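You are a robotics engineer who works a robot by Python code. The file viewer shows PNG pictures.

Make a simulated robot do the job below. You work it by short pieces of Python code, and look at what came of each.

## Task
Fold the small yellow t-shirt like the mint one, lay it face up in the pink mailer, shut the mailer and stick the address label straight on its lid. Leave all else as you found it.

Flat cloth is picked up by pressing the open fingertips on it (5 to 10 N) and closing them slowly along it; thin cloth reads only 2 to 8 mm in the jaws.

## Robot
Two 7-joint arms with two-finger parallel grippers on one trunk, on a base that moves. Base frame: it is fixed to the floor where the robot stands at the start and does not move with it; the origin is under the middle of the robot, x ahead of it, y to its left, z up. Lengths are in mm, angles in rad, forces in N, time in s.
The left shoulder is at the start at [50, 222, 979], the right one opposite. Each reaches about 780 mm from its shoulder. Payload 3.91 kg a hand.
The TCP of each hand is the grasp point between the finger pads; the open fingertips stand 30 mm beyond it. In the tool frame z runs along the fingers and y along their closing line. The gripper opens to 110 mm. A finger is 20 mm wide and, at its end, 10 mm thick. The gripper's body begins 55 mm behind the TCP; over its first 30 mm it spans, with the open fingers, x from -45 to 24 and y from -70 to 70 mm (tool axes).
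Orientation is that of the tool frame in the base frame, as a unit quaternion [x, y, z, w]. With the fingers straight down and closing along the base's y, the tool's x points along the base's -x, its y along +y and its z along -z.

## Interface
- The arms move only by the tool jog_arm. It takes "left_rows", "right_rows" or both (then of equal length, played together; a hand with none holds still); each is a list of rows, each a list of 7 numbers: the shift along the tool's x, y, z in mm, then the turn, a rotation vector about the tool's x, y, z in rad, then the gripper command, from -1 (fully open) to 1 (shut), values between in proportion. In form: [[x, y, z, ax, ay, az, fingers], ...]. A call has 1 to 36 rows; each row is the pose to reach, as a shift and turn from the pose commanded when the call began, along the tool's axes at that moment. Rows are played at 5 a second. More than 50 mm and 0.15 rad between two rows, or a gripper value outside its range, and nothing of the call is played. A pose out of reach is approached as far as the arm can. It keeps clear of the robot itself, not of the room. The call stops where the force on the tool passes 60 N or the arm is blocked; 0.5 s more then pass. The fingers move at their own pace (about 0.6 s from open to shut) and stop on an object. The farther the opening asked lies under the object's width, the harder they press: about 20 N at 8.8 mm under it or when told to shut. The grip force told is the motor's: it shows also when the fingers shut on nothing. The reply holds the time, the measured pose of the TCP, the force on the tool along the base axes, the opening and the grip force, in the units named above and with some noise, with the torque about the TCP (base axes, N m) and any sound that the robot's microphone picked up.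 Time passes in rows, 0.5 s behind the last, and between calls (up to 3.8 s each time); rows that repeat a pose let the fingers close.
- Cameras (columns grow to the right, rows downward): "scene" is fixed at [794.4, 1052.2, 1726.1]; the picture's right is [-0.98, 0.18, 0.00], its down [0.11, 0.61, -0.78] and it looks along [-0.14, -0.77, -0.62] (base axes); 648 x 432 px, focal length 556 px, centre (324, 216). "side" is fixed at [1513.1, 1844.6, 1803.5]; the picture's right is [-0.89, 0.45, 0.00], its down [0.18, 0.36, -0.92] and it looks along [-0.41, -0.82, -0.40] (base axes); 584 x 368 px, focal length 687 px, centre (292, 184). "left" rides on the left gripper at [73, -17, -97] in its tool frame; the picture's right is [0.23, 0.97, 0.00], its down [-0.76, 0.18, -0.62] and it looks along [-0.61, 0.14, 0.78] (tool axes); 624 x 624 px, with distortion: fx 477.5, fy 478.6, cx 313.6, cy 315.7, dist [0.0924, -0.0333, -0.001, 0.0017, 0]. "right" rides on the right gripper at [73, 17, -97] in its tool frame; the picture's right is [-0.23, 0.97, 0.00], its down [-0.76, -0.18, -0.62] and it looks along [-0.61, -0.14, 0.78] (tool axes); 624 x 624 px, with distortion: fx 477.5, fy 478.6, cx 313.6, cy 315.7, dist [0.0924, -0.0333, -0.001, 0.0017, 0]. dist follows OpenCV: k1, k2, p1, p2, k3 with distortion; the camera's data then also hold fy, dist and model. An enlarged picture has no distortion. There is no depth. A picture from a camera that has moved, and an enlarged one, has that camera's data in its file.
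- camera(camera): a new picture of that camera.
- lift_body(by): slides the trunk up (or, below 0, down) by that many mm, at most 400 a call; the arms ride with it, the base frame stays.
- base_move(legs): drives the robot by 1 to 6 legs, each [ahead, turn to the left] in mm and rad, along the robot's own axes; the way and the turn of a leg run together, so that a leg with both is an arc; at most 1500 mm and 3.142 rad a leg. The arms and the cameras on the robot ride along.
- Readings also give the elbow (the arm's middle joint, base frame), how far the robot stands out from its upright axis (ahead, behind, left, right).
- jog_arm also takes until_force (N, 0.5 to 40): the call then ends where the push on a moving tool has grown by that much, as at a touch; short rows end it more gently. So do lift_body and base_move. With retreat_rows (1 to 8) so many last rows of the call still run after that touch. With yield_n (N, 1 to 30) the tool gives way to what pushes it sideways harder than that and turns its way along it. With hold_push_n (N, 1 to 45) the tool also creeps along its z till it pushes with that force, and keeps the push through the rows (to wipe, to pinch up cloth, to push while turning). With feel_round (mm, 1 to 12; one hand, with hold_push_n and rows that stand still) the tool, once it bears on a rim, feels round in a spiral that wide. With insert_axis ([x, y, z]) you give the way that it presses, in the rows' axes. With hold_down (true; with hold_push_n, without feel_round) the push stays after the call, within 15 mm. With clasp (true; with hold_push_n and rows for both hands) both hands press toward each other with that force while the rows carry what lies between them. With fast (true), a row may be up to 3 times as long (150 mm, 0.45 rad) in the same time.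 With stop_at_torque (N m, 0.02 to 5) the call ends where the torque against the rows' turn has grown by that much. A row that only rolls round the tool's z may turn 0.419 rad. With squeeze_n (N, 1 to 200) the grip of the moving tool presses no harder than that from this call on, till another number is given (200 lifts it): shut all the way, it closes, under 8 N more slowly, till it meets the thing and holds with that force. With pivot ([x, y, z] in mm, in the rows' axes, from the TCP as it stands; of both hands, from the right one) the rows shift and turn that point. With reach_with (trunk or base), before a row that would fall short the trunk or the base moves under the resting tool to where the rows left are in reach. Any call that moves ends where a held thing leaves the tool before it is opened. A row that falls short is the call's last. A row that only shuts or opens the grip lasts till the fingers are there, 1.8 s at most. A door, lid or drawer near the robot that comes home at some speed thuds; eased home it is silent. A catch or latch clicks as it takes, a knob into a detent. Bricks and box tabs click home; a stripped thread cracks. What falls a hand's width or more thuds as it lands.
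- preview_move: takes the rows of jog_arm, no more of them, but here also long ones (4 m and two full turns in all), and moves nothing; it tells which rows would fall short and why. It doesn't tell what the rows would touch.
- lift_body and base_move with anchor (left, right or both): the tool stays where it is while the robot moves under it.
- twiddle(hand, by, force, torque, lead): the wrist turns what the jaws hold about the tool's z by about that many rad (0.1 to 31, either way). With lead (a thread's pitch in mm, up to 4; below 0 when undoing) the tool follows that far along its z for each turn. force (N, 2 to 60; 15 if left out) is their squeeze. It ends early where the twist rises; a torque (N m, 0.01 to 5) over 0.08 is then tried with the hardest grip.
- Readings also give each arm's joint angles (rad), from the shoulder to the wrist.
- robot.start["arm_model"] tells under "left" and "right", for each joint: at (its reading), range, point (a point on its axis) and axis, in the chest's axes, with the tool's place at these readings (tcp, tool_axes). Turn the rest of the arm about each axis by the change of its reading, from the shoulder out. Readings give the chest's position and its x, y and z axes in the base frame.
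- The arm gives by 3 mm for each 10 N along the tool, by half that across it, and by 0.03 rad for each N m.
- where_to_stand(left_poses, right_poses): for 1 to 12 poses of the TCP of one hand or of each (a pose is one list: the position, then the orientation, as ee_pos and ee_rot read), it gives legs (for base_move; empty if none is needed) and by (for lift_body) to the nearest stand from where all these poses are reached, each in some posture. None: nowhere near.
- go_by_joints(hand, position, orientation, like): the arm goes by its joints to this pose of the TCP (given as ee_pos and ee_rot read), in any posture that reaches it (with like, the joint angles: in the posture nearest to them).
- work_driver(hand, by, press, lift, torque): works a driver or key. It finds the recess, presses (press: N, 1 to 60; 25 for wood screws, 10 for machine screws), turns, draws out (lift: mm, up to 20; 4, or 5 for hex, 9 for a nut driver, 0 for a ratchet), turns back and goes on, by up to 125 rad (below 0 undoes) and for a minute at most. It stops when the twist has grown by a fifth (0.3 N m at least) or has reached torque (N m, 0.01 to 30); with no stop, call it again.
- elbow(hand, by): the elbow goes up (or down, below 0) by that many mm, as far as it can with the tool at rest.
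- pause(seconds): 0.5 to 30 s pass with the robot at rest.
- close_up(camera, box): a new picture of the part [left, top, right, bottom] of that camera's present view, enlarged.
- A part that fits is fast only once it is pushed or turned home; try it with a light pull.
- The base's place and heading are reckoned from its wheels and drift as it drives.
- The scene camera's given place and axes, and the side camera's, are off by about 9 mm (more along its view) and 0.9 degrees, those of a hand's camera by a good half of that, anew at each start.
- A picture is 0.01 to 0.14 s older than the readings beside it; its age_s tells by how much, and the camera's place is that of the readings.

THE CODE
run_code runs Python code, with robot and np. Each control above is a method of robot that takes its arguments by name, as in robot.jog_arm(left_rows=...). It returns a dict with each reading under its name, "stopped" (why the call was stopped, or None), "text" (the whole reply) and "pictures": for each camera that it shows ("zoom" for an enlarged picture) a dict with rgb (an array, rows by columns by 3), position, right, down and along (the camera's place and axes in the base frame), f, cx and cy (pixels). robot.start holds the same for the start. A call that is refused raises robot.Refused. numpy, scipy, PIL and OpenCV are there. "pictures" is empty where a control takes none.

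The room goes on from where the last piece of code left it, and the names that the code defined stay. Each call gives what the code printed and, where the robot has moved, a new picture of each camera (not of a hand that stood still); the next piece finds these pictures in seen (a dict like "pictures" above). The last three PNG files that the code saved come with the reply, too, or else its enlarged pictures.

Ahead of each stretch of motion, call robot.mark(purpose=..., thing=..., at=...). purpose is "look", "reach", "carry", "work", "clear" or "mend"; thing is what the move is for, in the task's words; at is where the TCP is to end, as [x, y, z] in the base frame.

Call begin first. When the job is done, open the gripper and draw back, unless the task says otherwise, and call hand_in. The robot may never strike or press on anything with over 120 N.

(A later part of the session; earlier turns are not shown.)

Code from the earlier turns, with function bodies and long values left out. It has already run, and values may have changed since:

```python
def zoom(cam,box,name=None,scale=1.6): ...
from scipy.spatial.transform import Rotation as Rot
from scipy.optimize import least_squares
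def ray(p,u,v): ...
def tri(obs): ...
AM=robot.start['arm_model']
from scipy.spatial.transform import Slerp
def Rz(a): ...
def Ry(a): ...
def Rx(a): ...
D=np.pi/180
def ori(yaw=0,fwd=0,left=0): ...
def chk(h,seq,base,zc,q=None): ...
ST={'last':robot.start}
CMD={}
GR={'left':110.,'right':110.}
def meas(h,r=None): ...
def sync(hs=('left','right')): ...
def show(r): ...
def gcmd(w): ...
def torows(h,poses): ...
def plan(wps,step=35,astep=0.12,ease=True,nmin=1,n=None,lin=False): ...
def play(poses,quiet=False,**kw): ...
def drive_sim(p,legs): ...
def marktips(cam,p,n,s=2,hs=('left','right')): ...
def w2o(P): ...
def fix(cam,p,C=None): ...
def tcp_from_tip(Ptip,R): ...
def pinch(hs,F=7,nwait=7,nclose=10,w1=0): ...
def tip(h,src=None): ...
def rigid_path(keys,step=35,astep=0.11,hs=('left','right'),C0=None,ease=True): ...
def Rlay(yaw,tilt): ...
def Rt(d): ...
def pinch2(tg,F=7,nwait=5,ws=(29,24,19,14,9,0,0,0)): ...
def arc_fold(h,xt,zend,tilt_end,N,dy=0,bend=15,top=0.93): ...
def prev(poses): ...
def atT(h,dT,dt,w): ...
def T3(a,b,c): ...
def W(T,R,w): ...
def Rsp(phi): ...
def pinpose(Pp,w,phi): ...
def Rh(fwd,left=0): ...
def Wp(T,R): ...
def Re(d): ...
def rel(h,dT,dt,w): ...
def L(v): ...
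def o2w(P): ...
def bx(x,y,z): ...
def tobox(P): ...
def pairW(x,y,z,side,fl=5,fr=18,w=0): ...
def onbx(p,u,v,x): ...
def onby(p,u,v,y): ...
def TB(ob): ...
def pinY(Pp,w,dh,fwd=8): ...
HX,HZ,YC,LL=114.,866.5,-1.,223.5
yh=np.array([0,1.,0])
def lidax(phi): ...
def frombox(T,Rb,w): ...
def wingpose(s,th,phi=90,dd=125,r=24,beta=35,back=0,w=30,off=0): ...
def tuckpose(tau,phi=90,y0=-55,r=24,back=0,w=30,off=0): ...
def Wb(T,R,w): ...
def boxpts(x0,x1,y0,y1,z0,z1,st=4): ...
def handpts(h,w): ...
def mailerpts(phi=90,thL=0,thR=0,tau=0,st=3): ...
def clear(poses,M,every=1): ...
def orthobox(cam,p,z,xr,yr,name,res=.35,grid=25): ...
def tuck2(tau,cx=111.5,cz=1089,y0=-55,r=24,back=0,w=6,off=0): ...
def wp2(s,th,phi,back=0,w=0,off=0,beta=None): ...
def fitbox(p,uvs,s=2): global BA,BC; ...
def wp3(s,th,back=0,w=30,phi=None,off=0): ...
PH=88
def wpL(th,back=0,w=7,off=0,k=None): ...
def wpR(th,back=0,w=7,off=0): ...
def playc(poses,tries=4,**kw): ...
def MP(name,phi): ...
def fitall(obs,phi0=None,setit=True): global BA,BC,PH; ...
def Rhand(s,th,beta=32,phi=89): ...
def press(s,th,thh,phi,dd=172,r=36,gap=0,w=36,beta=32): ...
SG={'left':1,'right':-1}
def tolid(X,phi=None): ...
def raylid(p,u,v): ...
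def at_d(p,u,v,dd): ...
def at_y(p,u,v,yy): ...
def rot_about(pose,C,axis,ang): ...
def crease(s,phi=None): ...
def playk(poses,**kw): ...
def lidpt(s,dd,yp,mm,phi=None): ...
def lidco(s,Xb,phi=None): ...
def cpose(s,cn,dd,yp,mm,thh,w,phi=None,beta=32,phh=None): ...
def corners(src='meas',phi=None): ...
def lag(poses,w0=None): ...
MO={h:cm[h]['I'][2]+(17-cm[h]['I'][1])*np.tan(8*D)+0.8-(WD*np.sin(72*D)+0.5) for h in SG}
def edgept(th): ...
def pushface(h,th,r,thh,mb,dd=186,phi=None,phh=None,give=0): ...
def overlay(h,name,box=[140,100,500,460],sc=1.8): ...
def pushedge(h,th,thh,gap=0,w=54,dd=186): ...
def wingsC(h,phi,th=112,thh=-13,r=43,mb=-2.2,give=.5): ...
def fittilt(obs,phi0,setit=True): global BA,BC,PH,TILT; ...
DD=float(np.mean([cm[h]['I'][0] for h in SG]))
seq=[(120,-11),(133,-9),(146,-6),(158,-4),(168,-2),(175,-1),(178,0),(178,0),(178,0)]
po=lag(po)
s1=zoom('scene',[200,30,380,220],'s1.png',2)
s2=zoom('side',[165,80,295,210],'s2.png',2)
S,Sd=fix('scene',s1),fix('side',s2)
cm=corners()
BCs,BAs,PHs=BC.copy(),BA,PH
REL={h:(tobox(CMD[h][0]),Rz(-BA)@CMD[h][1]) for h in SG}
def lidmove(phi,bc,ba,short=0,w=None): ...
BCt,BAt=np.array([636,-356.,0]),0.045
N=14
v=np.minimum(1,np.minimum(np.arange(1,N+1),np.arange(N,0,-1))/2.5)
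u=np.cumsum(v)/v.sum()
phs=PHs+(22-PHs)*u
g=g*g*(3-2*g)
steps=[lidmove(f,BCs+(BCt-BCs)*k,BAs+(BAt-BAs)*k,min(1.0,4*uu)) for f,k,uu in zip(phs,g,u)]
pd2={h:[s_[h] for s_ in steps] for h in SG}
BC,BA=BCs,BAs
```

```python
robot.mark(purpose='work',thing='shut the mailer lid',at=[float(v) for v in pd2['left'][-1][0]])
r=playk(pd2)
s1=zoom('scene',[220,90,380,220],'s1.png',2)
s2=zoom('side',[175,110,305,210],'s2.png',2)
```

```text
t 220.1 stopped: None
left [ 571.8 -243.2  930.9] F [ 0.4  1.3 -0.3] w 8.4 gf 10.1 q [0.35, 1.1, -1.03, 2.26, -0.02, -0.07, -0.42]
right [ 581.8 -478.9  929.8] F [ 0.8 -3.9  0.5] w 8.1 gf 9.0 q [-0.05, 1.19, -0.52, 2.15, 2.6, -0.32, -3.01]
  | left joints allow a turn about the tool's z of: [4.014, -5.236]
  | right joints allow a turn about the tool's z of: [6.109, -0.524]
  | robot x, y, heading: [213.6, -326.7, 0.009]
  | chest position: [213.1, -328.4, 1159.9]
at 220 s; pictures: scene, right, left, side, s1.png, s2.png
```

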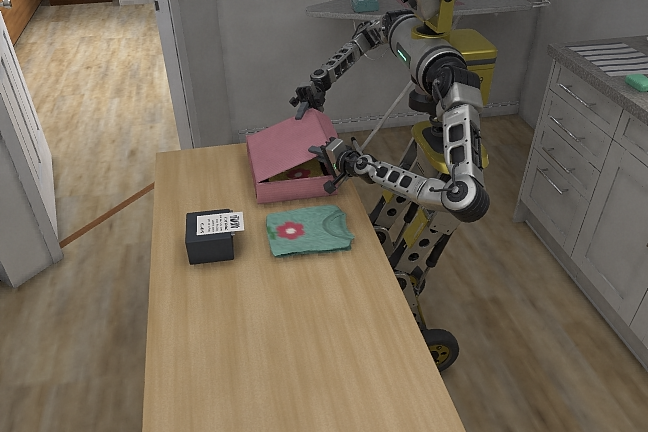

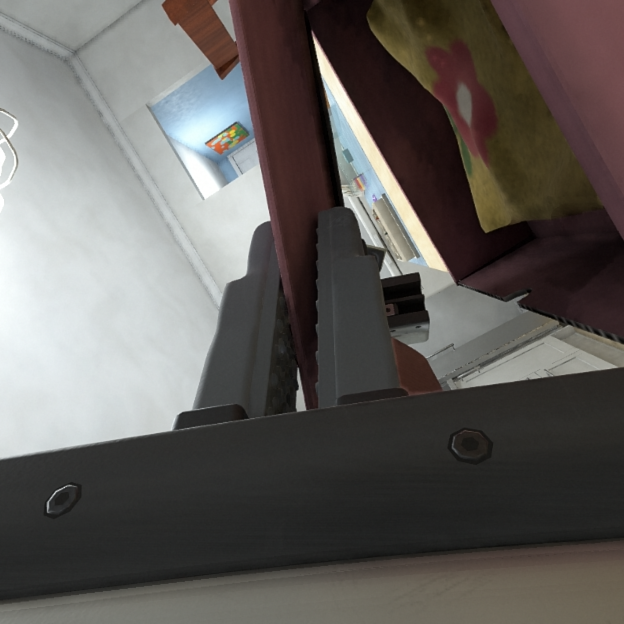

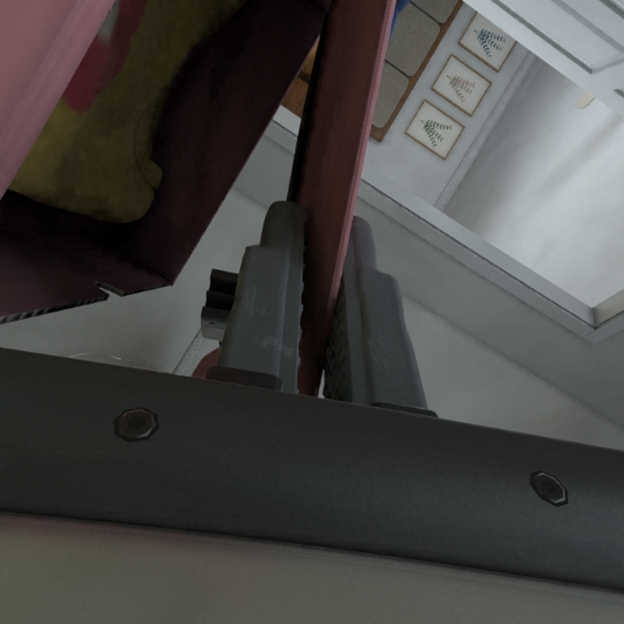

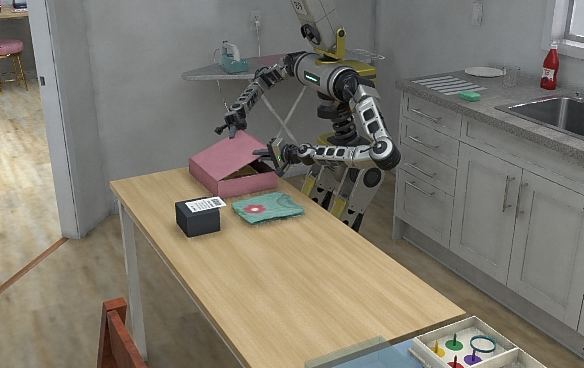

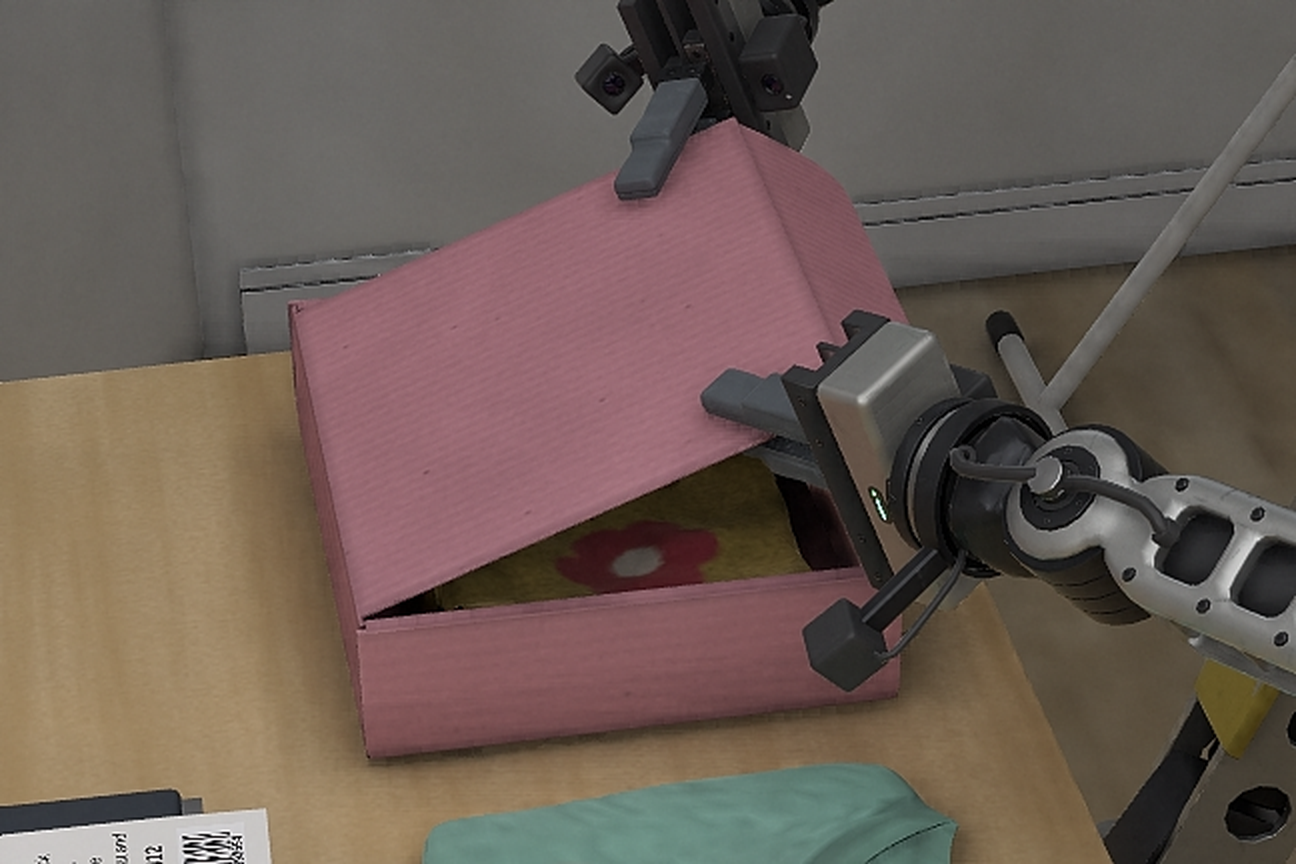

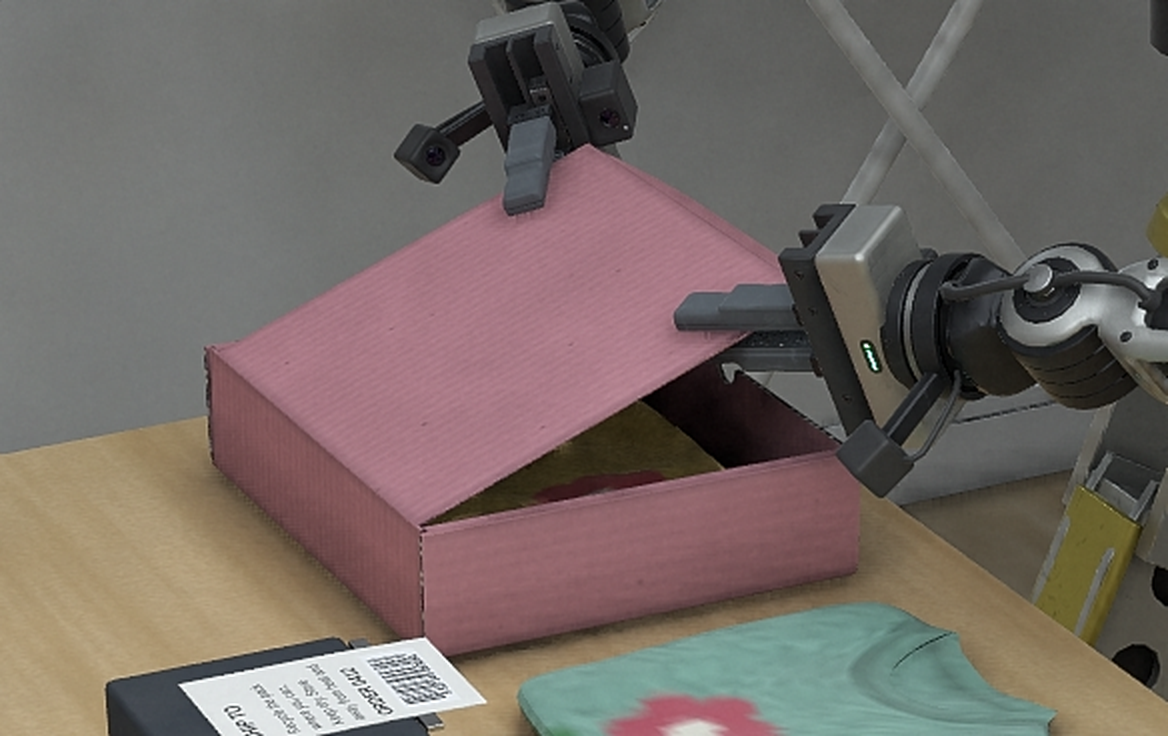

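```python
S,Sd=fix('scene',s1),fix('side',s2); BC,BA=BCt.copy(),BAt
fittilt([(S,'FLb',897,697),(S,'BLb',369,759),(Sd,'FLb',857,571),(S,'tR',737,119),(Sd,'tR',589,145),(Sd,'BRb',213,462)],22)
cm=corners()
def vert(x,y,z,w,yaw=0,fwd=0,left=0): return Wb((x,y,z),ori(yaw,fwd,left),w)
P,R=CMD['right']; mw=Rz(BA)@lidax(PH)[1]
out1=(P+mw*6,R,24); out2=(P+mw*7-R[:,2]*35,R,30); out3=(P+mw*5-R[:,2]*70,R,36)
M=mailerpts(PH,172,90,50)
def slerpR(A,B,t): return Slerp([0,1],Rot.from_matrix([A,B]))([t]).as_matrix()[0]
cands={}
for yaw in (180,0):
    E=vert(-168,25,897,50,yaw)
    for mid in ([None] if yaw==180 else [None,90,-90]):
        Rm=slerpR(R,E[1],.55) if mid is None else vert(0,0,0,0,mid,0,35)[1]
        wps=[out1,out2,out3,W(bx(-160,-175,930),Rm,44),W(bx(-182,-80,910),slerpR(Rm,E[1],.75),50),E]
        pth=plan({'right':wps},step=30,astep=.12); print(yaw,mid); ok=prev(pth); cands[(yaw,mid)]=pth
```

```text
fit [640.2508, -356.7593, 0.0255, 20.9841, 0.7468] {'FLb0': 0.5, 'BLb1': 1.1, 'FLb2': 0.8, 'tR3': 1.6, 'tR4': 0.5, 'BRb5': 0.9}
meas left {'O': [182.9, -42.1, 0.1], 'I': [182.7, -42.1, 8.5]}
meas right {'O': [179.6, -43.5, -0.3], 'I': [179.5, -43.4, 7.8]}
180 None
rows 21 right hand would fall short: row 13, 14, 15, 16, 17, 18, 19, 20, 21 (row 13: joint 4 at its end (1 is at the shoulder); short by 17.0 mm and 0.105 rad; another posture of the arm reaches the last pose; with reach_with the robot looks for a place from which the rows are in reach)
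0 None
rows 29 right hand would fall short: row 9, 10, 11, 12, 13, 14, 15, 16, 17, 18, 19, 20, 21, 22, 23, 24, 25, 26, 27, 28, 29 (row 9: joint 1, 4 at its end (1 is at the shoulder); short by 5.0 mm and 0.052 rad; another posture of the arm reaches the last pose; with reach_with the robot looks for a place from which the rows are in reach)
0 90
rows 32 right hand would fall short: row 19, 20, 21, 22, 23, 24, 25, 26, 27, 28, 29, 30, 31, 32 (row 19: joint 4 at its end (1 is at the shoulder); short by 3.0 mm and 0.035 rad; another posture of the arm reaches the last pose; with reach_with the robot looks for a place from which the rows are in reach)
0 -90
rows 41 right hand would fall short: row 12, 13, 14, 15, 16, 17, 18, 19, 20, 21, 22, 23, 24, 25, 26, 27, 28, 29, 30, 31, 32, 33, 34, 35, 36 (row 12: joint 6, 7 at its end (1 is at the shoulder); short by 6.0 mm and 0.244 rad; another posture of the arm reaches the last pose; with reach_with the robot looks for a place from which the rows are in reach)
at 220 s; pictures: scene, side
```

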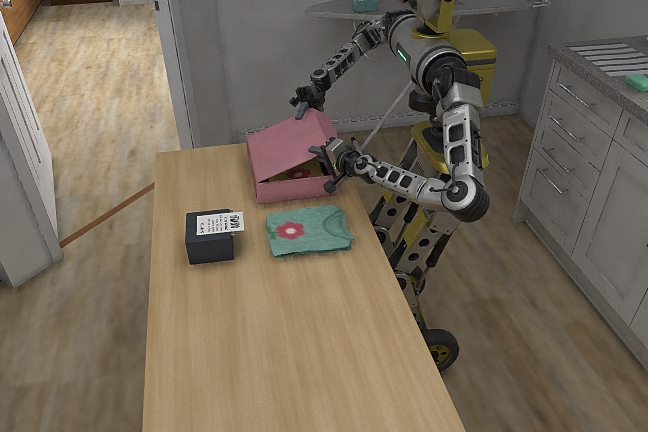

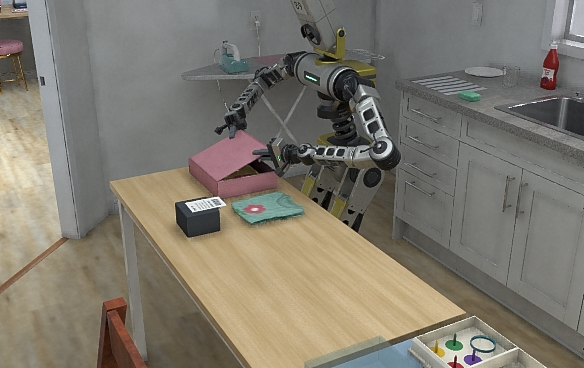

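```python
cands={}
for yaw,mid in ((180,None),(0,90),(90,None)):
    E=vert(-168,25,897,50,yaw)
    Rm=slerpR(R,E[1],.55) if mid is None else vert(0,0,0,0,120,0,35)[1]
    wps=[out1,out2,out3,W(bx(-75,-175,972),Rm,44),W(bx(-105,-70,985),slerpR(Rm,E[1],.7),50),W(bx(-165,15,950),E[1],50),E]
    pth=plan({'right':wps},step=30,astep=.12); print(yaw,mid); ok=prev(pth); cands[(yaw,mid)]=pth
    clear({'right':pth['right'][4:]},M,2)
z1=zoom('scene',[240,130,345,210],'z1.png',2)
z2=zoom('side',[183,140,285,205],'z2.png',2)
```

```text
180 None
rows 23 right hand would fall short: row 18, 19, 20, 21, 22, 23 (row 18: joint 1, 2 at its end (1 is at the shoulder); short by 7.0 mm and 0.017 rad; another posture of the arm reaches the last pose; with reach_with the robot looks for a place from which the rows are in reach)
right {('fing', 'lid'): (23.9, 0), ('fing', 'tuck'): (13.5, 18), ('fing', 'wingR'): (24.6, 0)}
0 90
rows 36 right hand would fall short: row 30, 31, 32, 33, 34, 35, 36 (row 30: joint 1, 2 at its end (1 is at the shoulder); short by 9.0 mm and 0.035 rad; another posture of the arm reaches the last pose; with reach_with the robot looks for a place from which the rows are in reach)
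right {('fing', 'lid'): (24.5, 0), ('fing', 'tuck'): (13.4, 30), ('fing', 'wingR'): (24.7, 0)}
90 None
rows 23 right hand would fall short: row 18, 19, 20, 21, 22, 23 (row 18: joint 1, 2 at its end (1 is at the shoulder); short by 14.0 mm and 0.017 rad; another posture of the arm reaches the last pose; with reach_with the robot looks for a place from which the rows are in reach)
right {('fing', 'lid'): (25.5, 0), ('fing', 'tuck'): (0.8, 18), ('fing', 'wingR'): (24.7, 0), ('fing', 'walls'): (36.5, 18), ('body', 'lid'): (38.9, 18), ('body', 'tuck'): (37.9, 18)}
at 220 s; pictures: scene, side, z1.png, z2.png
```

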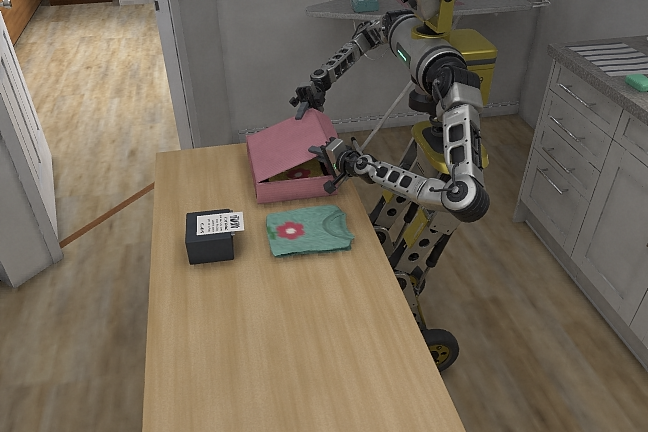

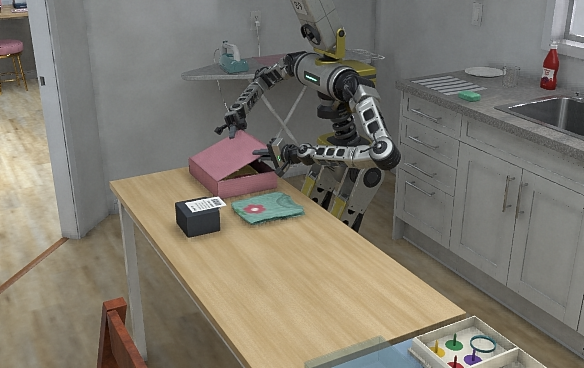

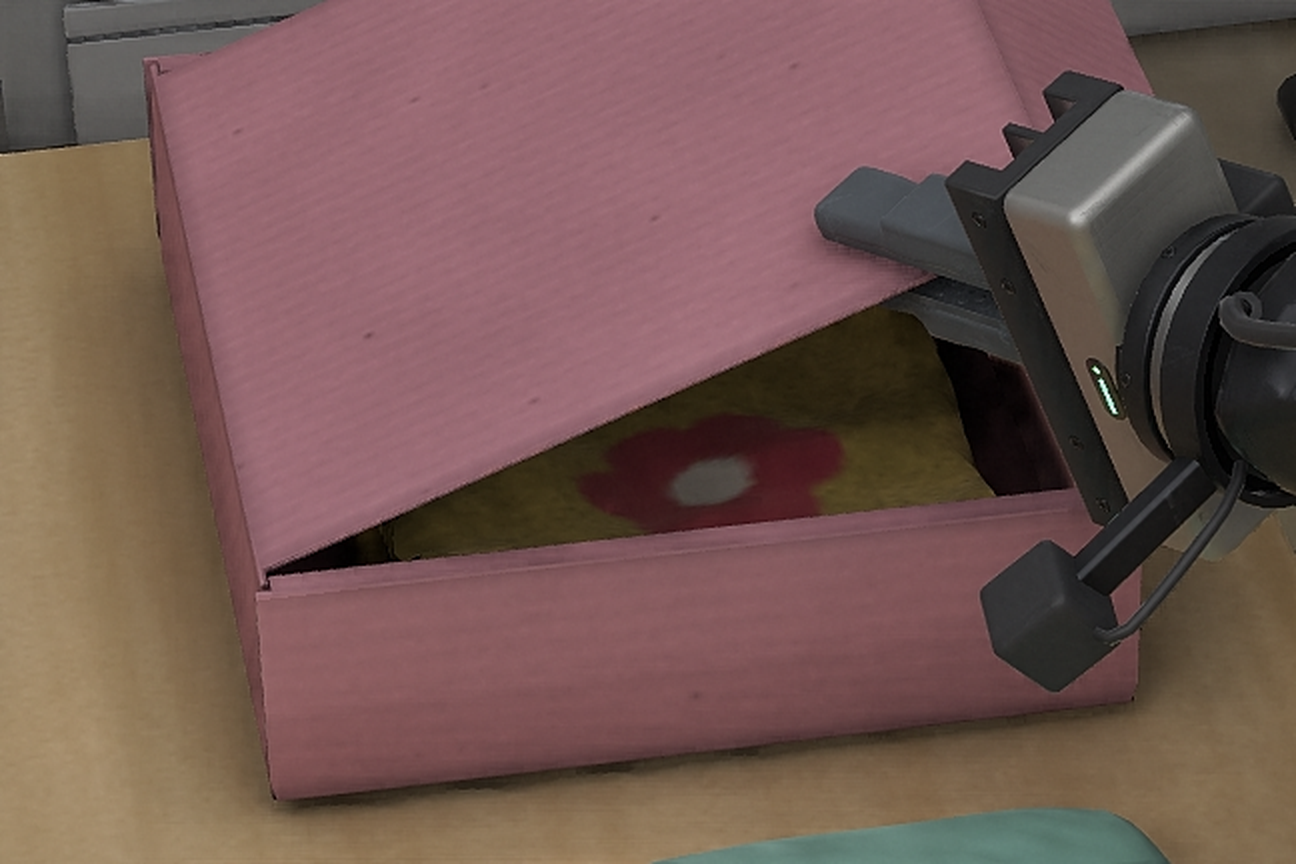

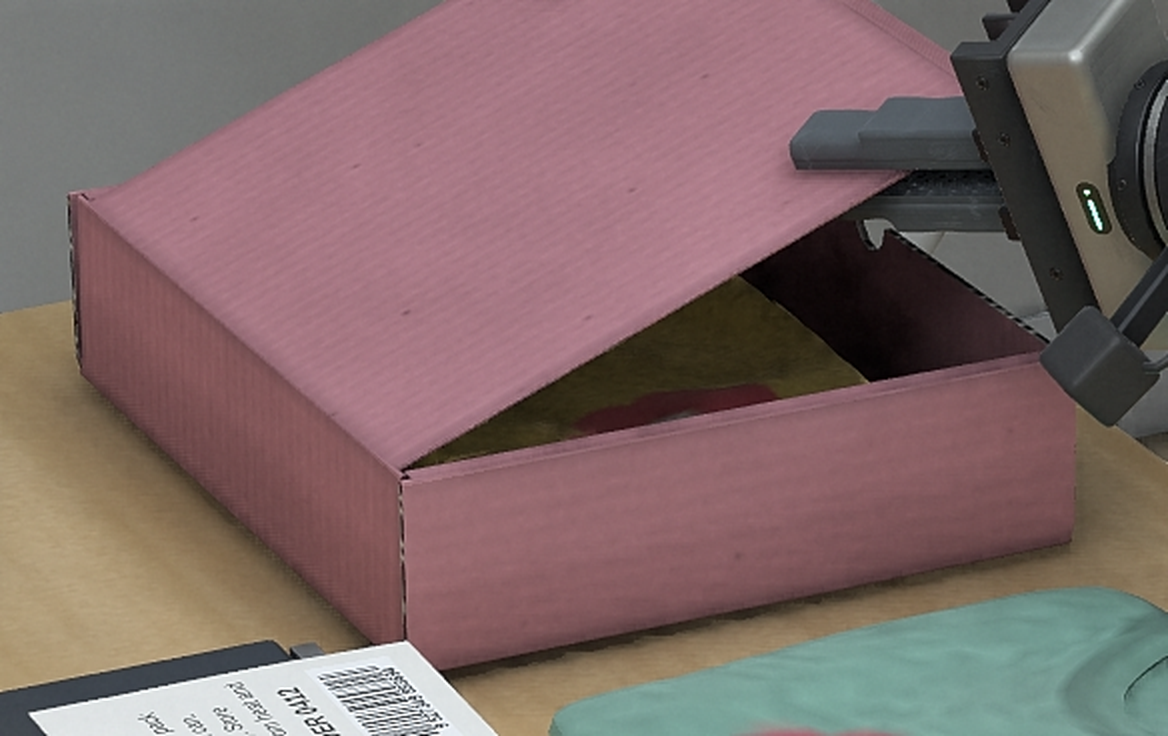

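```python
Z1,Z2=fix('scene',z1),fix('side',z2)
pts={}
for nm,a,b in(('BLt',(259,595),(402,483)),('BRt',(146,60),(70,195)),('FLb',(1134,700),(1071,542)),('spot',(696,695),(738,556))):
    X,e=tri([(Z1,a[0]/2,a[1]/2),(Z2,b[0]/2,b[1]/2)]); pts[nm]=X; print(nm,X.round(1),tobox(X).round(1),e)
print('yaw from back',np.arctan2(-(pts['BLt']-pts['BRt'])[0],(pts['BLt']-pts['BRt'])[1]),'from side',np.arctan2(*(pts['BLt']-pts['FLb'])[[1,0]]))
cands={}
for lean,yy in ((30,10),(40,10),(50,10),(40,-15)):
    E=vert(-168,yy,897,0,180,0,lean)
    Rm=slerpR(R,E[1],.5)
    wps=[out1,out2,out3,W(bx(-75,-175,972),Rm,20),W(bx(-110,-85,980),slerpR(Rm,E[1],.7),5),W(bx(-165,yy-12,945),E[1],0),E,vert(-115,yy,878,0,180,0,lean)]
    pth=plan({'right':wps},step=30,astep=.12); print(lean,yy); ok=prev(pth); cands[(lean,yy)]=pth
```

```text
BLt [ 750.7 -212.6  869.3] [114.1 141.3 869.3] [0.1, 0.1]
BRt [ 758.9 -495.5  867.4] [ 115.1 -141.7  867.4] [0.1, 0.1]
FLb [ 522.2 -219.9  800.7] [-114.5  139.8  800.7] [0.0, 0.0]
spot [ 640.2 -214.5  822. ] [  3.6 142.2 822. ] [0.0, 0.0]
yaw from back 0.02886648633178583 from side 0.032111649147766576
30 10
rows 21 right hand would fall short: row 19, 20, 21 (row 19: joint 1, 2 at its end (1 is at the shoulder); short by 15.0 mm and 0.0 rad; another posture of the arm reaches the last pose; with reach_with the robot looks for a place from which the rows are in reach)
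40 10
rows 20 every row is in reach
50 10
rows 19 every row is in reach
40 -15
rows 19 every row is in reach
at 220 s; pictures: scene, side
```

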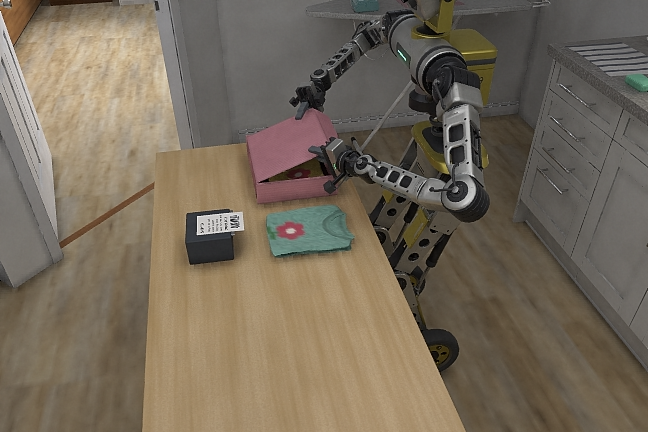

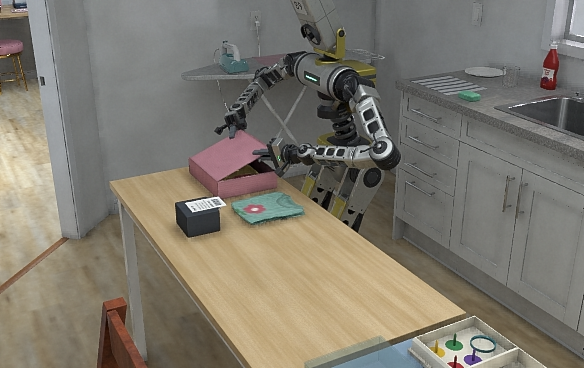

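```python
print(np.round(AM['right']['range'],2).tolist(), ST['last']['right_elbow'] if 'right_elbow' in ST['last'] else [k for k in ST['last'] if 'elb' in k])
BC=np.array([640.2,-356.6,0]); BA=0.030
base=(213.6,-326.7,0.009)
for q0 in ([-0.05,1.19,-0.52,2.15,2.6,-0.32,-3.01],[1.4,1.1,-1.5,2.1,1.5,-1.2,-1.5],[1.0,.8,-1.5,2.1,-1.5,1.2,1.5]):
    for yaw in (180,0):
        P_,R_,_=vert(-168,10,897,0,yaw); print(yaw,end=' '); chk('right',[(P_,R_)],base,1160,q0)
def tuckpush(tau,phi,yy,Rb,r=42,gap=0,w=0):
    d,m=lidax(phi); t=tau*D; u=d*np.cos(t)+m*np.sin(t); n=d*np.sin(t)-m*np.cos(t)
    cs=np.array([[x,y,0] for x in(-10,10) for y in(-w/2-10,w/2+10)])@Rb.T
    k=np.argmin(cs@n); X=np.array([HX,yy,HZ])+d*LL+u*r+n*(1.5+gap)
    c=cs[k].copy(); c[1]=0
    return Wb(X-c,Rb,w)
for yaw,fwd,lean,yy in ((180,12,25,0),(180,15,30,0),(180,10,15,-20),(180,15,20,-20),(150,15,25,-10),(210,15,25,-10),(180,0,0,-60),(180,0,0,-90),(180,20,35,10)):
    Rb=ori(yaw,fwd,lean); E=tuckpush(50,21,yy,Rb,gap=12); Rm=slerpR(R,E[1],.55)
    wps=[out1,out2,out3,W(bx(-75,-175,972),Rm,20),W(bx(-105,-90,985),slerpR(Rm,E[1],.75),5),W(bx(-138,yy-10,965),E[1],0),E]
    pth=plan({'right':wps},step=30,astep=.12)
    taus=np.arange(50,106,11); ps=[tuckpush(t,21,yy,Rb) for t in taus]
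    print(yaw,fwd,lean,yy,end=' '); ok=prev({'right':pth['right']+ps})
    if ok: clear({'right':ps},lambda i:mailerpts(21,172,90,taus[i]))
```

```text
[[-1.15, 2.97], [-0.4, 2.57], [-2.57, 2.57], [0.03, 2.51], [-2.86, 2.86], [-2.01, 2.01], [-3.0, 3.0]] [280.0, -823.0, 1039.0]
180 right [ 472.  -351.6  927. ] err 0.0 0.00 [1.11, 0.33, -1.35, 2.25, 1.25, -1.88, -1.34] elbow [ 525.7 -623.1 1034.6]
0 right [ 472.  -351.6  927. ] err 13.5 0.37 [-0.31, -0.38, -0.81, 2.45, 2.42, 1.99, -2.96] elbow [ 194.1 -425.   898.1]
180 right [ 472.  -351.6  927. ] err 0.0 0.00 [1.49, 0.35, -1.67, 2.25, 1.43, -1.52, -1.25] elbow [ 551.7 -628.6 1134.7]
0 right [ 472.  -351.6  927. ] err 0.0 0.00 [1.27, 0.35, -1.49, 2.25, 1.33, -1.73, 1.85] elbow [ 540.2 -629.1 1076.3]
180 right [ 472.  -351.6  927. ] err 0.0 0.00 [1.38, 0.35, -1.58, 2.25, -1.76, 1.63, 1.87] elbow [ 547.1 -630.3 1105.2]
0 right [ 472.  -351.6  927. ] err 0.0 0.00 [1.74, 0.3, -1.87, 2.25, 1.53, -1.28, 1.91] elbow [ 553.2 -615.4 1201.6]
180 12 25 0 rows 24 right hand would fall short: row 15, 16, 17, 18 (row 15: joint 4 at its end (1 is at the shoulder); short by 21.0 mm and 0.035 rad; another posture of the arm reaches the last pose; with reach_with the robot looks for a place from which the rows are in reach)
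180 15 30 0 rows 23 right hand would fall short: row 13, 14, 15, 16, 17, 18, 19, 20, 21 (row 13: joint 4 at its end (1 is at the shoulder); short by 27.0 mm and 0.035 rad; another posture of the arm reaches the last pose; with reach_with the robot looks for a place from which the rows are in reach)
180 10 15 -20 rows 25 right hand would fall short: row 23, 24, 25 (row 23: joint 1, 2 at its end (1 is at the shoulder); short by 9.0 mm and 0.0 rad; another posture of the arm reaches the last pose; with reach_with the robot looks for a place from which the rows are in reach)
180 15 20 -20 rows 24 right hand would fall short: row 14, 15, 16, 17, 18, 19, 20, 21 (row 14: joint 4 at its end (1 is at the shoulder); short by 15.0 mm and 0.035 rad; another posture of the arm reaches the last pose; with reach_with the robot looks for a place from which the rows are in reach)
150 15 25 -10 rows 22 right hand would fall short: row 12, 13, 14, 15, 16, 17, 18, 19, 20 (row 12: joint 4 at its end (1 is at the shoulder); short by 31.0 mm and 0.07 rad; another posture of the arm reaches the last pose; with reach_with the robot looks for a place from which the rows are in reach)
210 15 25 -10 rows 27 right hand would fall short: row 17, 18, 19, 20, 21, 22, 23, 24, 25 (row 17: joint 4 at its end (1 is at the shoulder); short by 16.0 mm and 0.035 rad; another posture of the arm reaches the last pose; with reach_with the robot looks for a place from which the rows are in reach)
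180 0 0 -60 rows 26 right hand would fall short: row 20, 21, 22, 23, 24, 25, 26 (row 20: joint 1, 2 at its end (1 is at the shoulder); short by 5.0 mm and 0.0 rad; another posture of the arm reaches the last pose; with reach_with the robot looks for a place from which the rows are in reach)
180 0 0 -90 rows 26 every row is in reach
right {('fing', 'lid'): (6.5, 5), ('fing', 'tuck'): (1.5, 5), ('fing', 'wingR'): (29.4, 5)}
180 20 35 10 rows 23 right hand would fall short: row 12, 13, 14, 15, 16, 17, 18, 19, 20, 21, 22, 23 (row 12: joint 4 at its end (1 is at the shoulder); short by 30.0 mm and 0.07 rad; another posture of the arm reaches the last pose; with reach_with the robot looks for a place from which the rows are in reach)
at 220 s; pictures: scene, side
```

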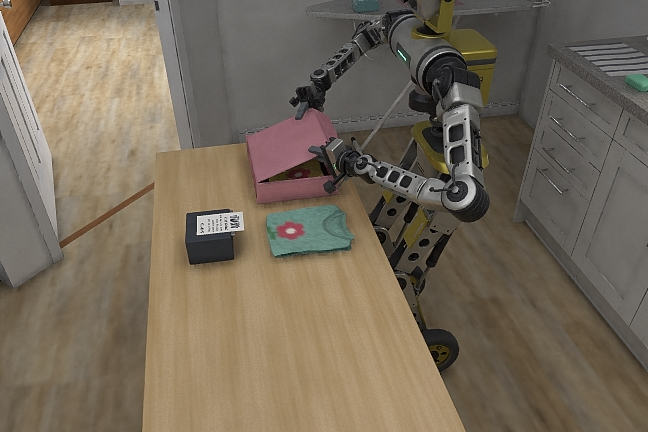

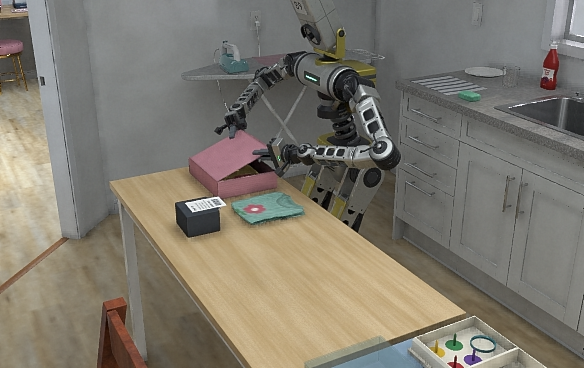

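```python
P,R=CMD['left']; mw=Rz(BA)@lidax(PH)[1]
out1=(P+mw*6,R,24); out2=(P+mw*7-R[:,2]*35,R,30); out3=(P+mw*5-R[:,2]*70,R,36)
for yaw,fwd,lean,yy in ((180,0,0,10),(180,12,-25,10),(180,15,-30,0),(180,15,-20,20),(180,20,-35,0),(180,20,-45,0),(200,20,-40,10),(160,20,-40,10)):
    Rb=ori(yaw,fwd,lean); E=tuckpush(50,21,yy,Rb,gap=12); Rm=slerpR(R,E[1],.55)
    wps=[out1,out2,out3,W(bx(-75,175,972),Rm,20),W(bx(-105,90,985),slerpR(Rm,E[1],.75),5),W(bx(-138,yy+10,965),E[1],0),E]
    pth=plan({'left':wps},step=30,astep=.12)
    taus=np.arange(50,106,11); ps=[tuckpush(t,21,yy,Rb) for t in taus]
    print(yaw,fwd,lean,yy,end=' '); ok=prev({'left':pth['left']+ps})
    if ok: clear({'left':ps},lambda i:mailerpts(21,90,172,taus[i]))
```

```text
180 0 0 10 rows 27 every row is in reach
left {('fing', 'lid'): (6.5, 5), ('fing', 'tuck'): (1.5, 5)}
180 12 -25 10 rows 24 every row is in reach
left {('fing', 'tuck'): (1.8, 0), ('fing', 'lid'): (13.1, 5), ('body', 'lid'): (19.4, 5), ('body', 'tuck'): (18.2, 5), ('fing', 'walls'): (36.5, 5), ('body', 'wingL'): (38.7, 5)}
180 15 -30 0 rows 23 left hand would fall short: row 11, 12, 13, 14, 15, 16 (row 11: joint 4 at its end (1 is at the shoulder); short by 10.0 mm and 0.035 rad; another posture of the arm reaches the last pose; with reach_with the robot looks for a place from which the rows are in reach)
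180 15 -20 20 rows 24 every row is in reach
left {('fing', 'tuck'): (1.5, 0), ('fing', 'lid'): (15.0, 5), ('fing', 'walls'): (35.4, 5), ('body', 'lid'): (27.4, 5), ('body', 'tuck'): (26.2, 5)}
180 20 -35 0 rows 23 left hand would fall short: row 10, 11, 12, 13, 14, 15, 16, 17, 18, 19, 20, 21, 22 (row 10: joint 4 at its end (1 is at the shoulder); short by 4.0 mm and 0.017 rad; another posture of the arm reaches the last pose; with reach_with the robot looks for a place from which the rows are in reach)
180 20 -45 0 rows 22 left hand would fall short: row 10, 11, 12, 13, 14, 15, 16, 17, 18, 19, 20 (row 10: joint 4 at its end (1 is at the shoulder); short by 23.0 mm and 0.052 rad; another posture of the arm reaches the last pose; with reach_with the robot looks for a place from which the rows are in reach)
200 20 -40 10 rows 21 left hand would fall short: row 9, 10, 11, 12, 13, 14, 15, 16, 17, 18, 19, 20 (row 9: joint 4 at its end (1 is at the shoulder); short by 22.0 mm and 0.052 rad; another posture of the arm reaches the last pose; with reach_with the robot looks for a place from which the rows are in reach)
160 20 -40 10 rows 24 left hand would fall short: row 12, 13, 14, 15, 16, 17, 18, 19, 20, 21, 22, 23 (row 12: joint 4 at its end (1 is at the shoulder); short by 20.0 mm and 0.07 rad; another posture of the arm reaches the last pose; with reach_with the robot looks for a place from which the rows are in reach)
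at 220 s; pictures: scene, side
```

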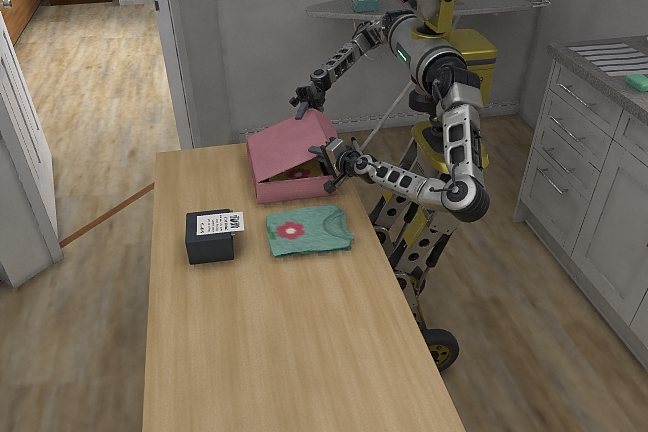

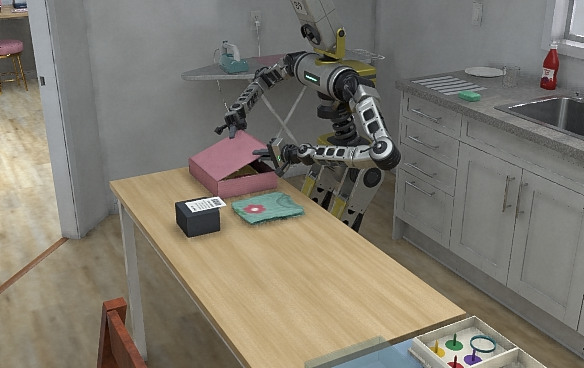

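```python
PH=21.0
def rayb(p,u,v):
    o,dv=ray(p,u/2,v/2); a=tobox(o); return a,tobox(o+dv)-a
for p,u,v in((S,860,208),(S,905,312),(Z1,1112,4),(Z1,1150,88)):
    a,b=rayb(p,u,v); H=np.array([HX,0,HZ])+lidax(PH)[0]*LL
    ts=np.linspace(1200,2200,4000); X=a+ts[:,None]*b; rr=np.hypot(X[:,0]-H[0],X[:,2]-H[2]); k=np.where((np.abs(rr-57.5)<.2))[0]
    print([(X[i].round(0).tolist(),round(float(np.degrees(np.arctan2((X[i]-H)@lidax(PH)[1],(X[i]-H)@lidax(PH)[0]))),1)) for i in (k[0],k[-1])] if len(k) else None)
Pr,Rr=CMD['right']; Hh=bx(HX,0,HZ+2.5); yw=Rz(BA)@yh
def rightlow(phi):
    P_,R_,_=rot_about((Pr,Rr,4.5),Hh,yw,(phi-PH)*D); return (P_-[0,0,2.5*min(1,(PH-phi)/4)],R_,4.5)
print(tobox(rightlow(10)[0]),tobox(Pr))
lo=[rightlow(f) for f in(19,16,13,10)]; P_,R_,_=lo[-1]
prev({'right':lo+[(P_-R_[:,2]*k,R_,16) for k in(20,45,70)]})
clear({'right':lo[-1:]},mailerpts(10,90,172,100))
```

```text
[([-112.0, 71.0, 1001.0], -51.3), ([-146.0, -77.0, 921.0], 47.6)]
[([-110.0, 160.0, 1002.0], -53.4), ([-145.0, 17.0, 919.0], 50.0)]
[([-110.0, 124.0, 1002.0], -53.7), ([-145.0, -23.0, 918.0], 50.2)]
[([-109.0, 167.0, 1002.0], -54.2), ([-145.0, 23.0, 918.0], 50.8)]
[ -70.6 -119.3  892.8] [ -62.2 -119.3  930.1]
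rows 7 every row is in reach
right {('fing', 'lid'): (0.3, 0), ('fing', 'tuck'): (14.1, 0), ('fing', 'wingR'): (0.4, 0), ('fing', 'walls'): (9.3, 0), ('body', 'lid'): (26.6, 0), ('body', 'tuck'): (30.3, 0), ('body', 'wingR'): (31.3, 0), ('body', 'walls'): (14.4, 0), ('body', 'table'): (33.6, 0)}
at 220 s; pictures: scene, side
```

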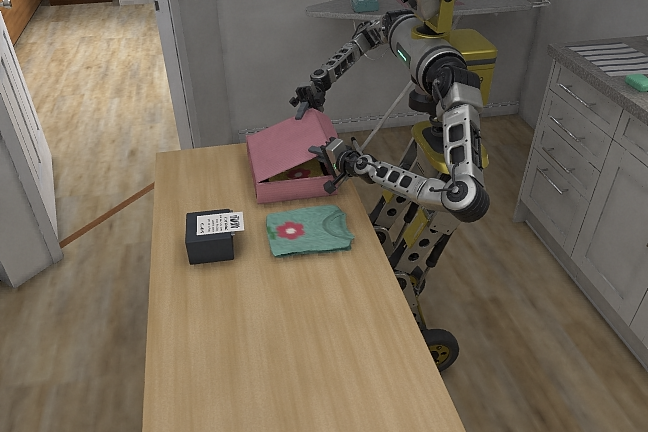

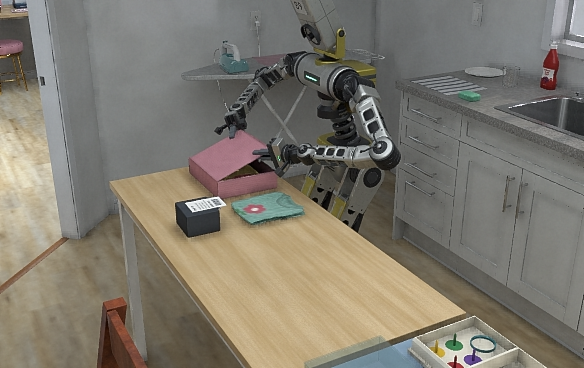

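```python
Rb=ori(180,8,-8); YY=-5
P,R=CMD['left']; mw=Rz(BA)@lidax(PH)[1]
out1=(P+mw*5,R,24); out2=(P+mw*7-R[:,2]*33,R,30); out3=(P+mw*3-R[:,2]*68,R,34)
E=tuckpush(50,PH,YY,Rb,gap=7); Rm=slerpR(R,E[1],.5)
wps=[out1,out2,out3,W(bx(-78,172,968),Rm,20),W(bx(-105,90,978),slerpR(Rm,E[1],.75),4),W(bx(-140,YY+12,958),E[1],0),E]
pth=plan({'left':wps},step=26,astep=.12)
pth['left']=[(P,R,16)]+pth['left']
clear({'left':pth['left'][5:]},mailerpts(PH,90,172,50))
robot.mark(purpose='reach',thing='tuck flap of the mailer lid',at=[float(v) for v in E[0]])
if prev(pth): r=playc(pth)
s1=zoom('scene',[220,90,380,220],'s1.png',2)
s2=zoom('side',[175,110,305,210],'s2.png',2)
```

```text
left {('fing', 'lid'): (22.7, 0), ('fing', 'tuck'): (8.5, 16), ('fing', 'wingL'): (22.8, 0)}
rows 22 every row is in reach
t 225.9 stopped: None
left [ 490.3 -362.7  962.8] F [-0.6 -0.2  0.7] w 0.0 gf 16.1 q [1.72, 0.18, -1.73, 2.17, -1.71, 1.32, 2.05]
right [ 581.3 -477.8  929.4] F [ 0.7  1.7 -2.4] w 8.1 gf 8.8 q [-0.05, 1.19, -0.53, 2.15, 2.59, -0.32, -3.0]
  | left joints allow a turn about the tool's z of: [5.061, -1.047]
  | robot x, y, heading: [213.5, -326.7, 0.009]
  | chest position: [213.1, -328.5, 1160.4]
at 226 s; pictures: scene, left, side, s1.png, s2.png
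```

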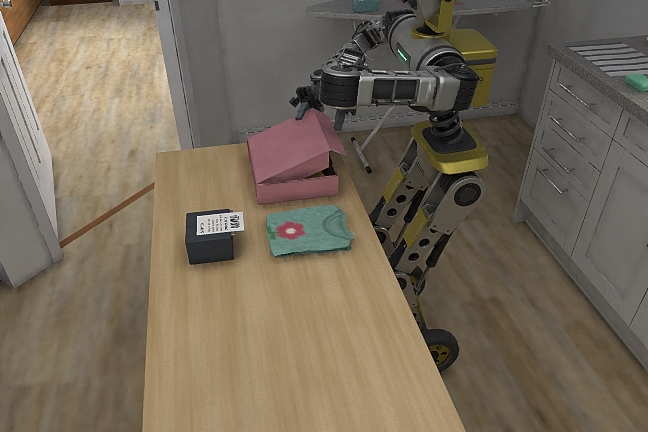

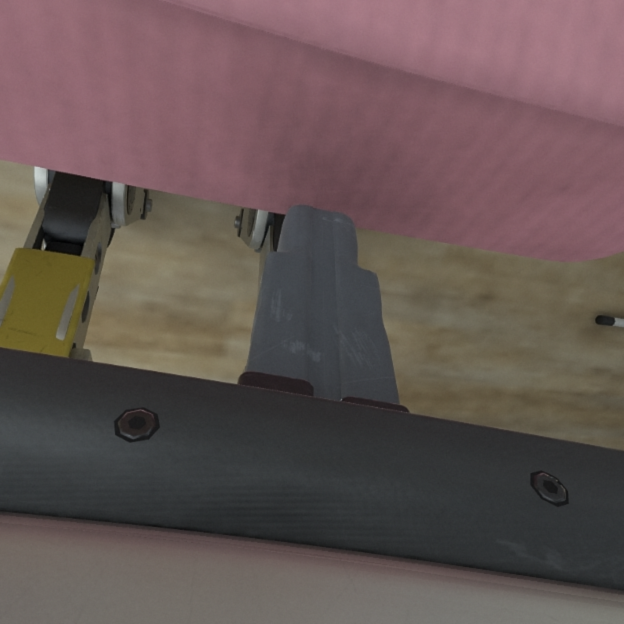

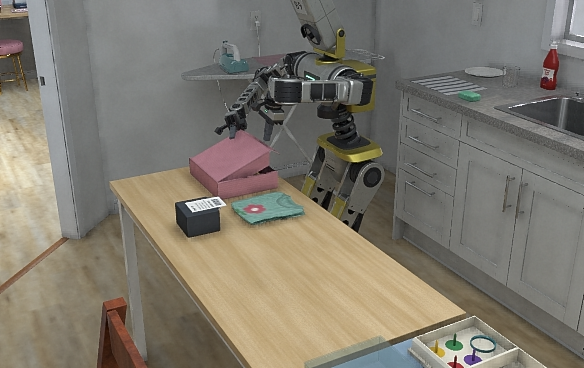

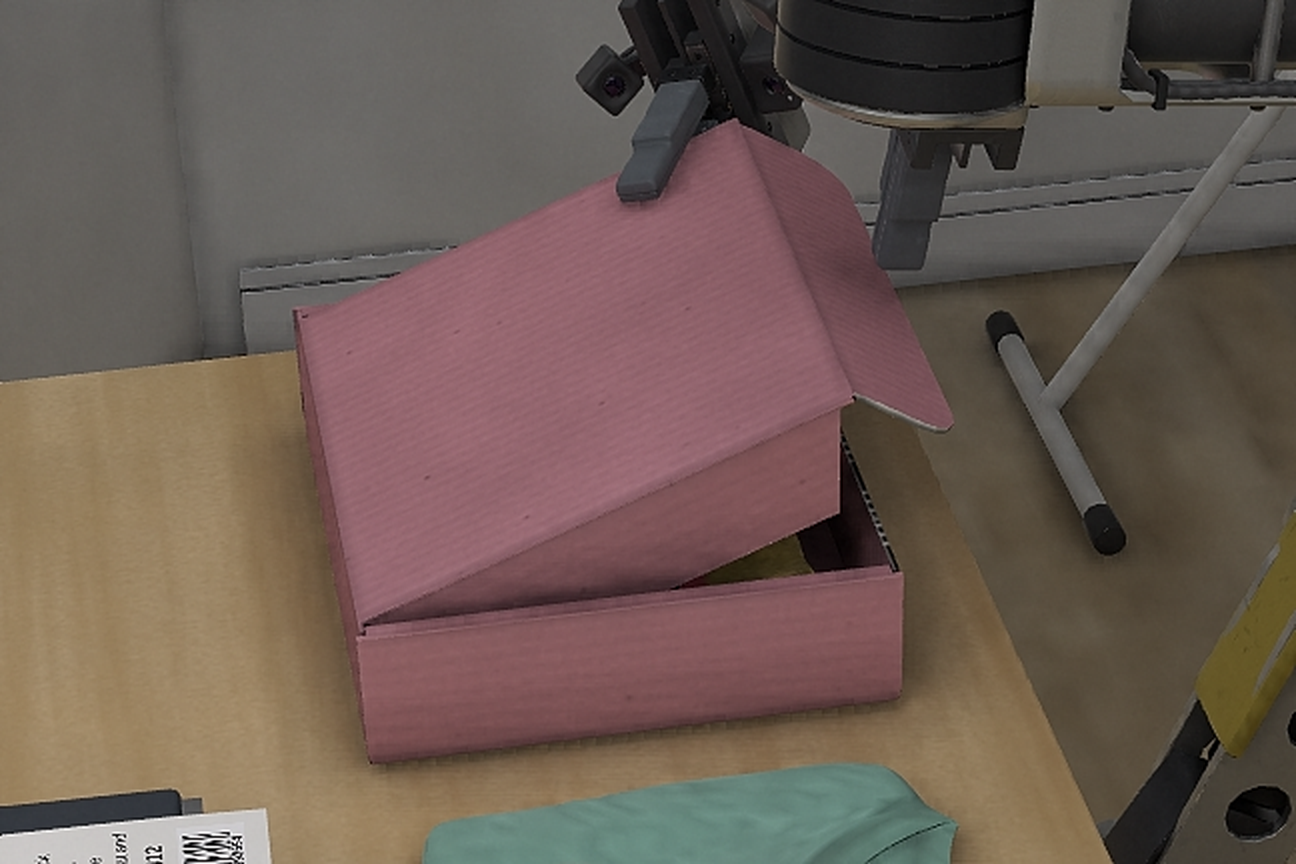

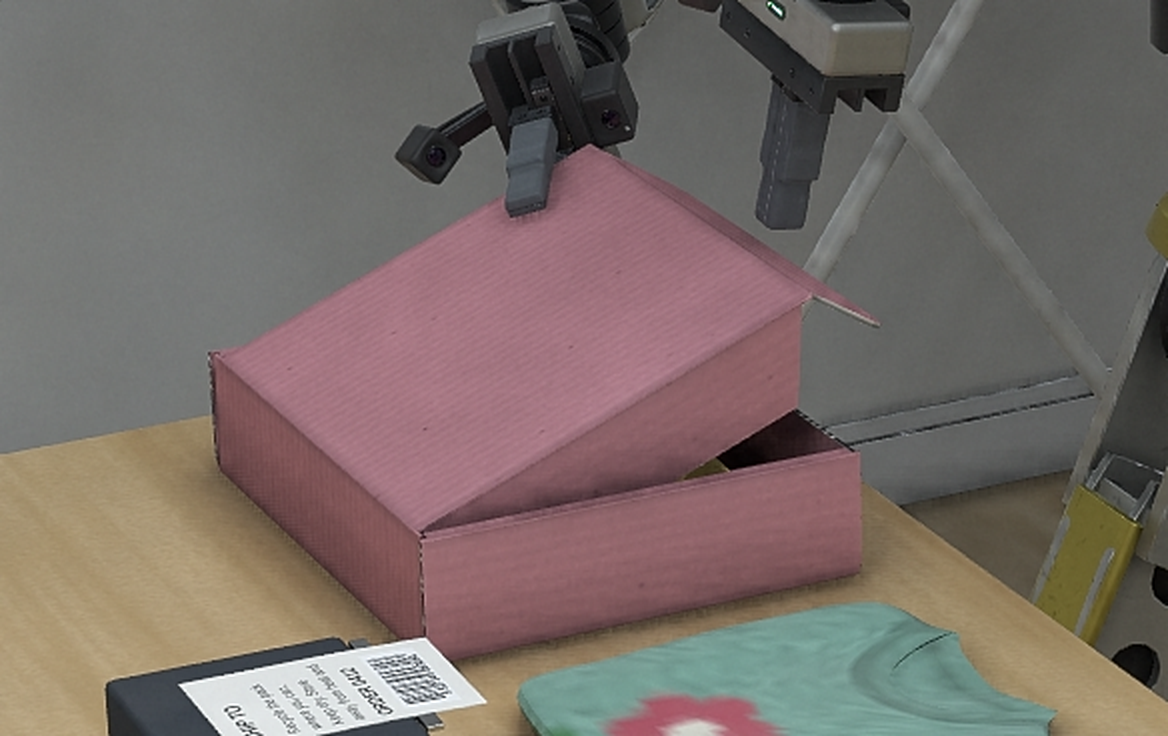

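```python
S,Sd=fix('scene',s1),fix('side',s2)
fittilt([(S,'FLb',901,696),(S,'BLb',371,764),(Sd,'FLb',861,571),(S,'tR',737,120),(Sd,'tR',589,146),(S,'tL',853,395),(Sd,'tL',812,295),(Sd,'BRb',219,467),(S,'FLt',902,573),(Sd,'FLt',859,452)],21)
L_=fix('left',seen['left'])
for u,v in((160,8),(380,68),(620,128)):
    o,dv=ray(L_,u,v); zc=HZ+LL*np.sin(PH*D)+1.2; print('crease',tobox(o+dv*(zc-o[2])/dv[2]).round(1),'model x',round(HX-LL*np.cos(PH*D),1))
for u,v in((10,163),(260,210),(560,259)):
    o,dv=ray(L_,u,v); zc=HZ+LL*np.sin(PH*D)+57.5*np.sin((PH-50)*D); print('tip',tobox(o+dv*(zc-o[2])/dv[2]).round(1),'model x',round(HX-LL*np.cos(PH*D)-57.5*np.cos((PH-50)*D),1))
print(tobox(tip('left')))
```

```text
fit [638.7826, -355.6699, 0.0258, 20.9231, 0.2143] {'FLb0': 0.6, 'BLb1': 1.3, 'FLb2': 1.0, 'tR3': 1.5, 'tR4': 1.1, 'tL5': 0.6, 'tL6': 1.9, 'BRb7': 0.5, 'FLt8': 1.4, 'FLt9': 0.5}
crease [-94.3  41.  947.5] model x -94.8
crease [-94.   -6.2 947.5] model x -94.8
crease [-94.3 -72.6 947.5] model x -94.8
tip [-140.6   79.5  918.4] model x -145.0
tip [-140.9   10.8  918.4] model x -145.0
tip [-140.7 -102.8  918.4] model x -145.0
[-144.    -6.6  933.7]
at 226 s; pictures: none, as the robot has not moved
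```

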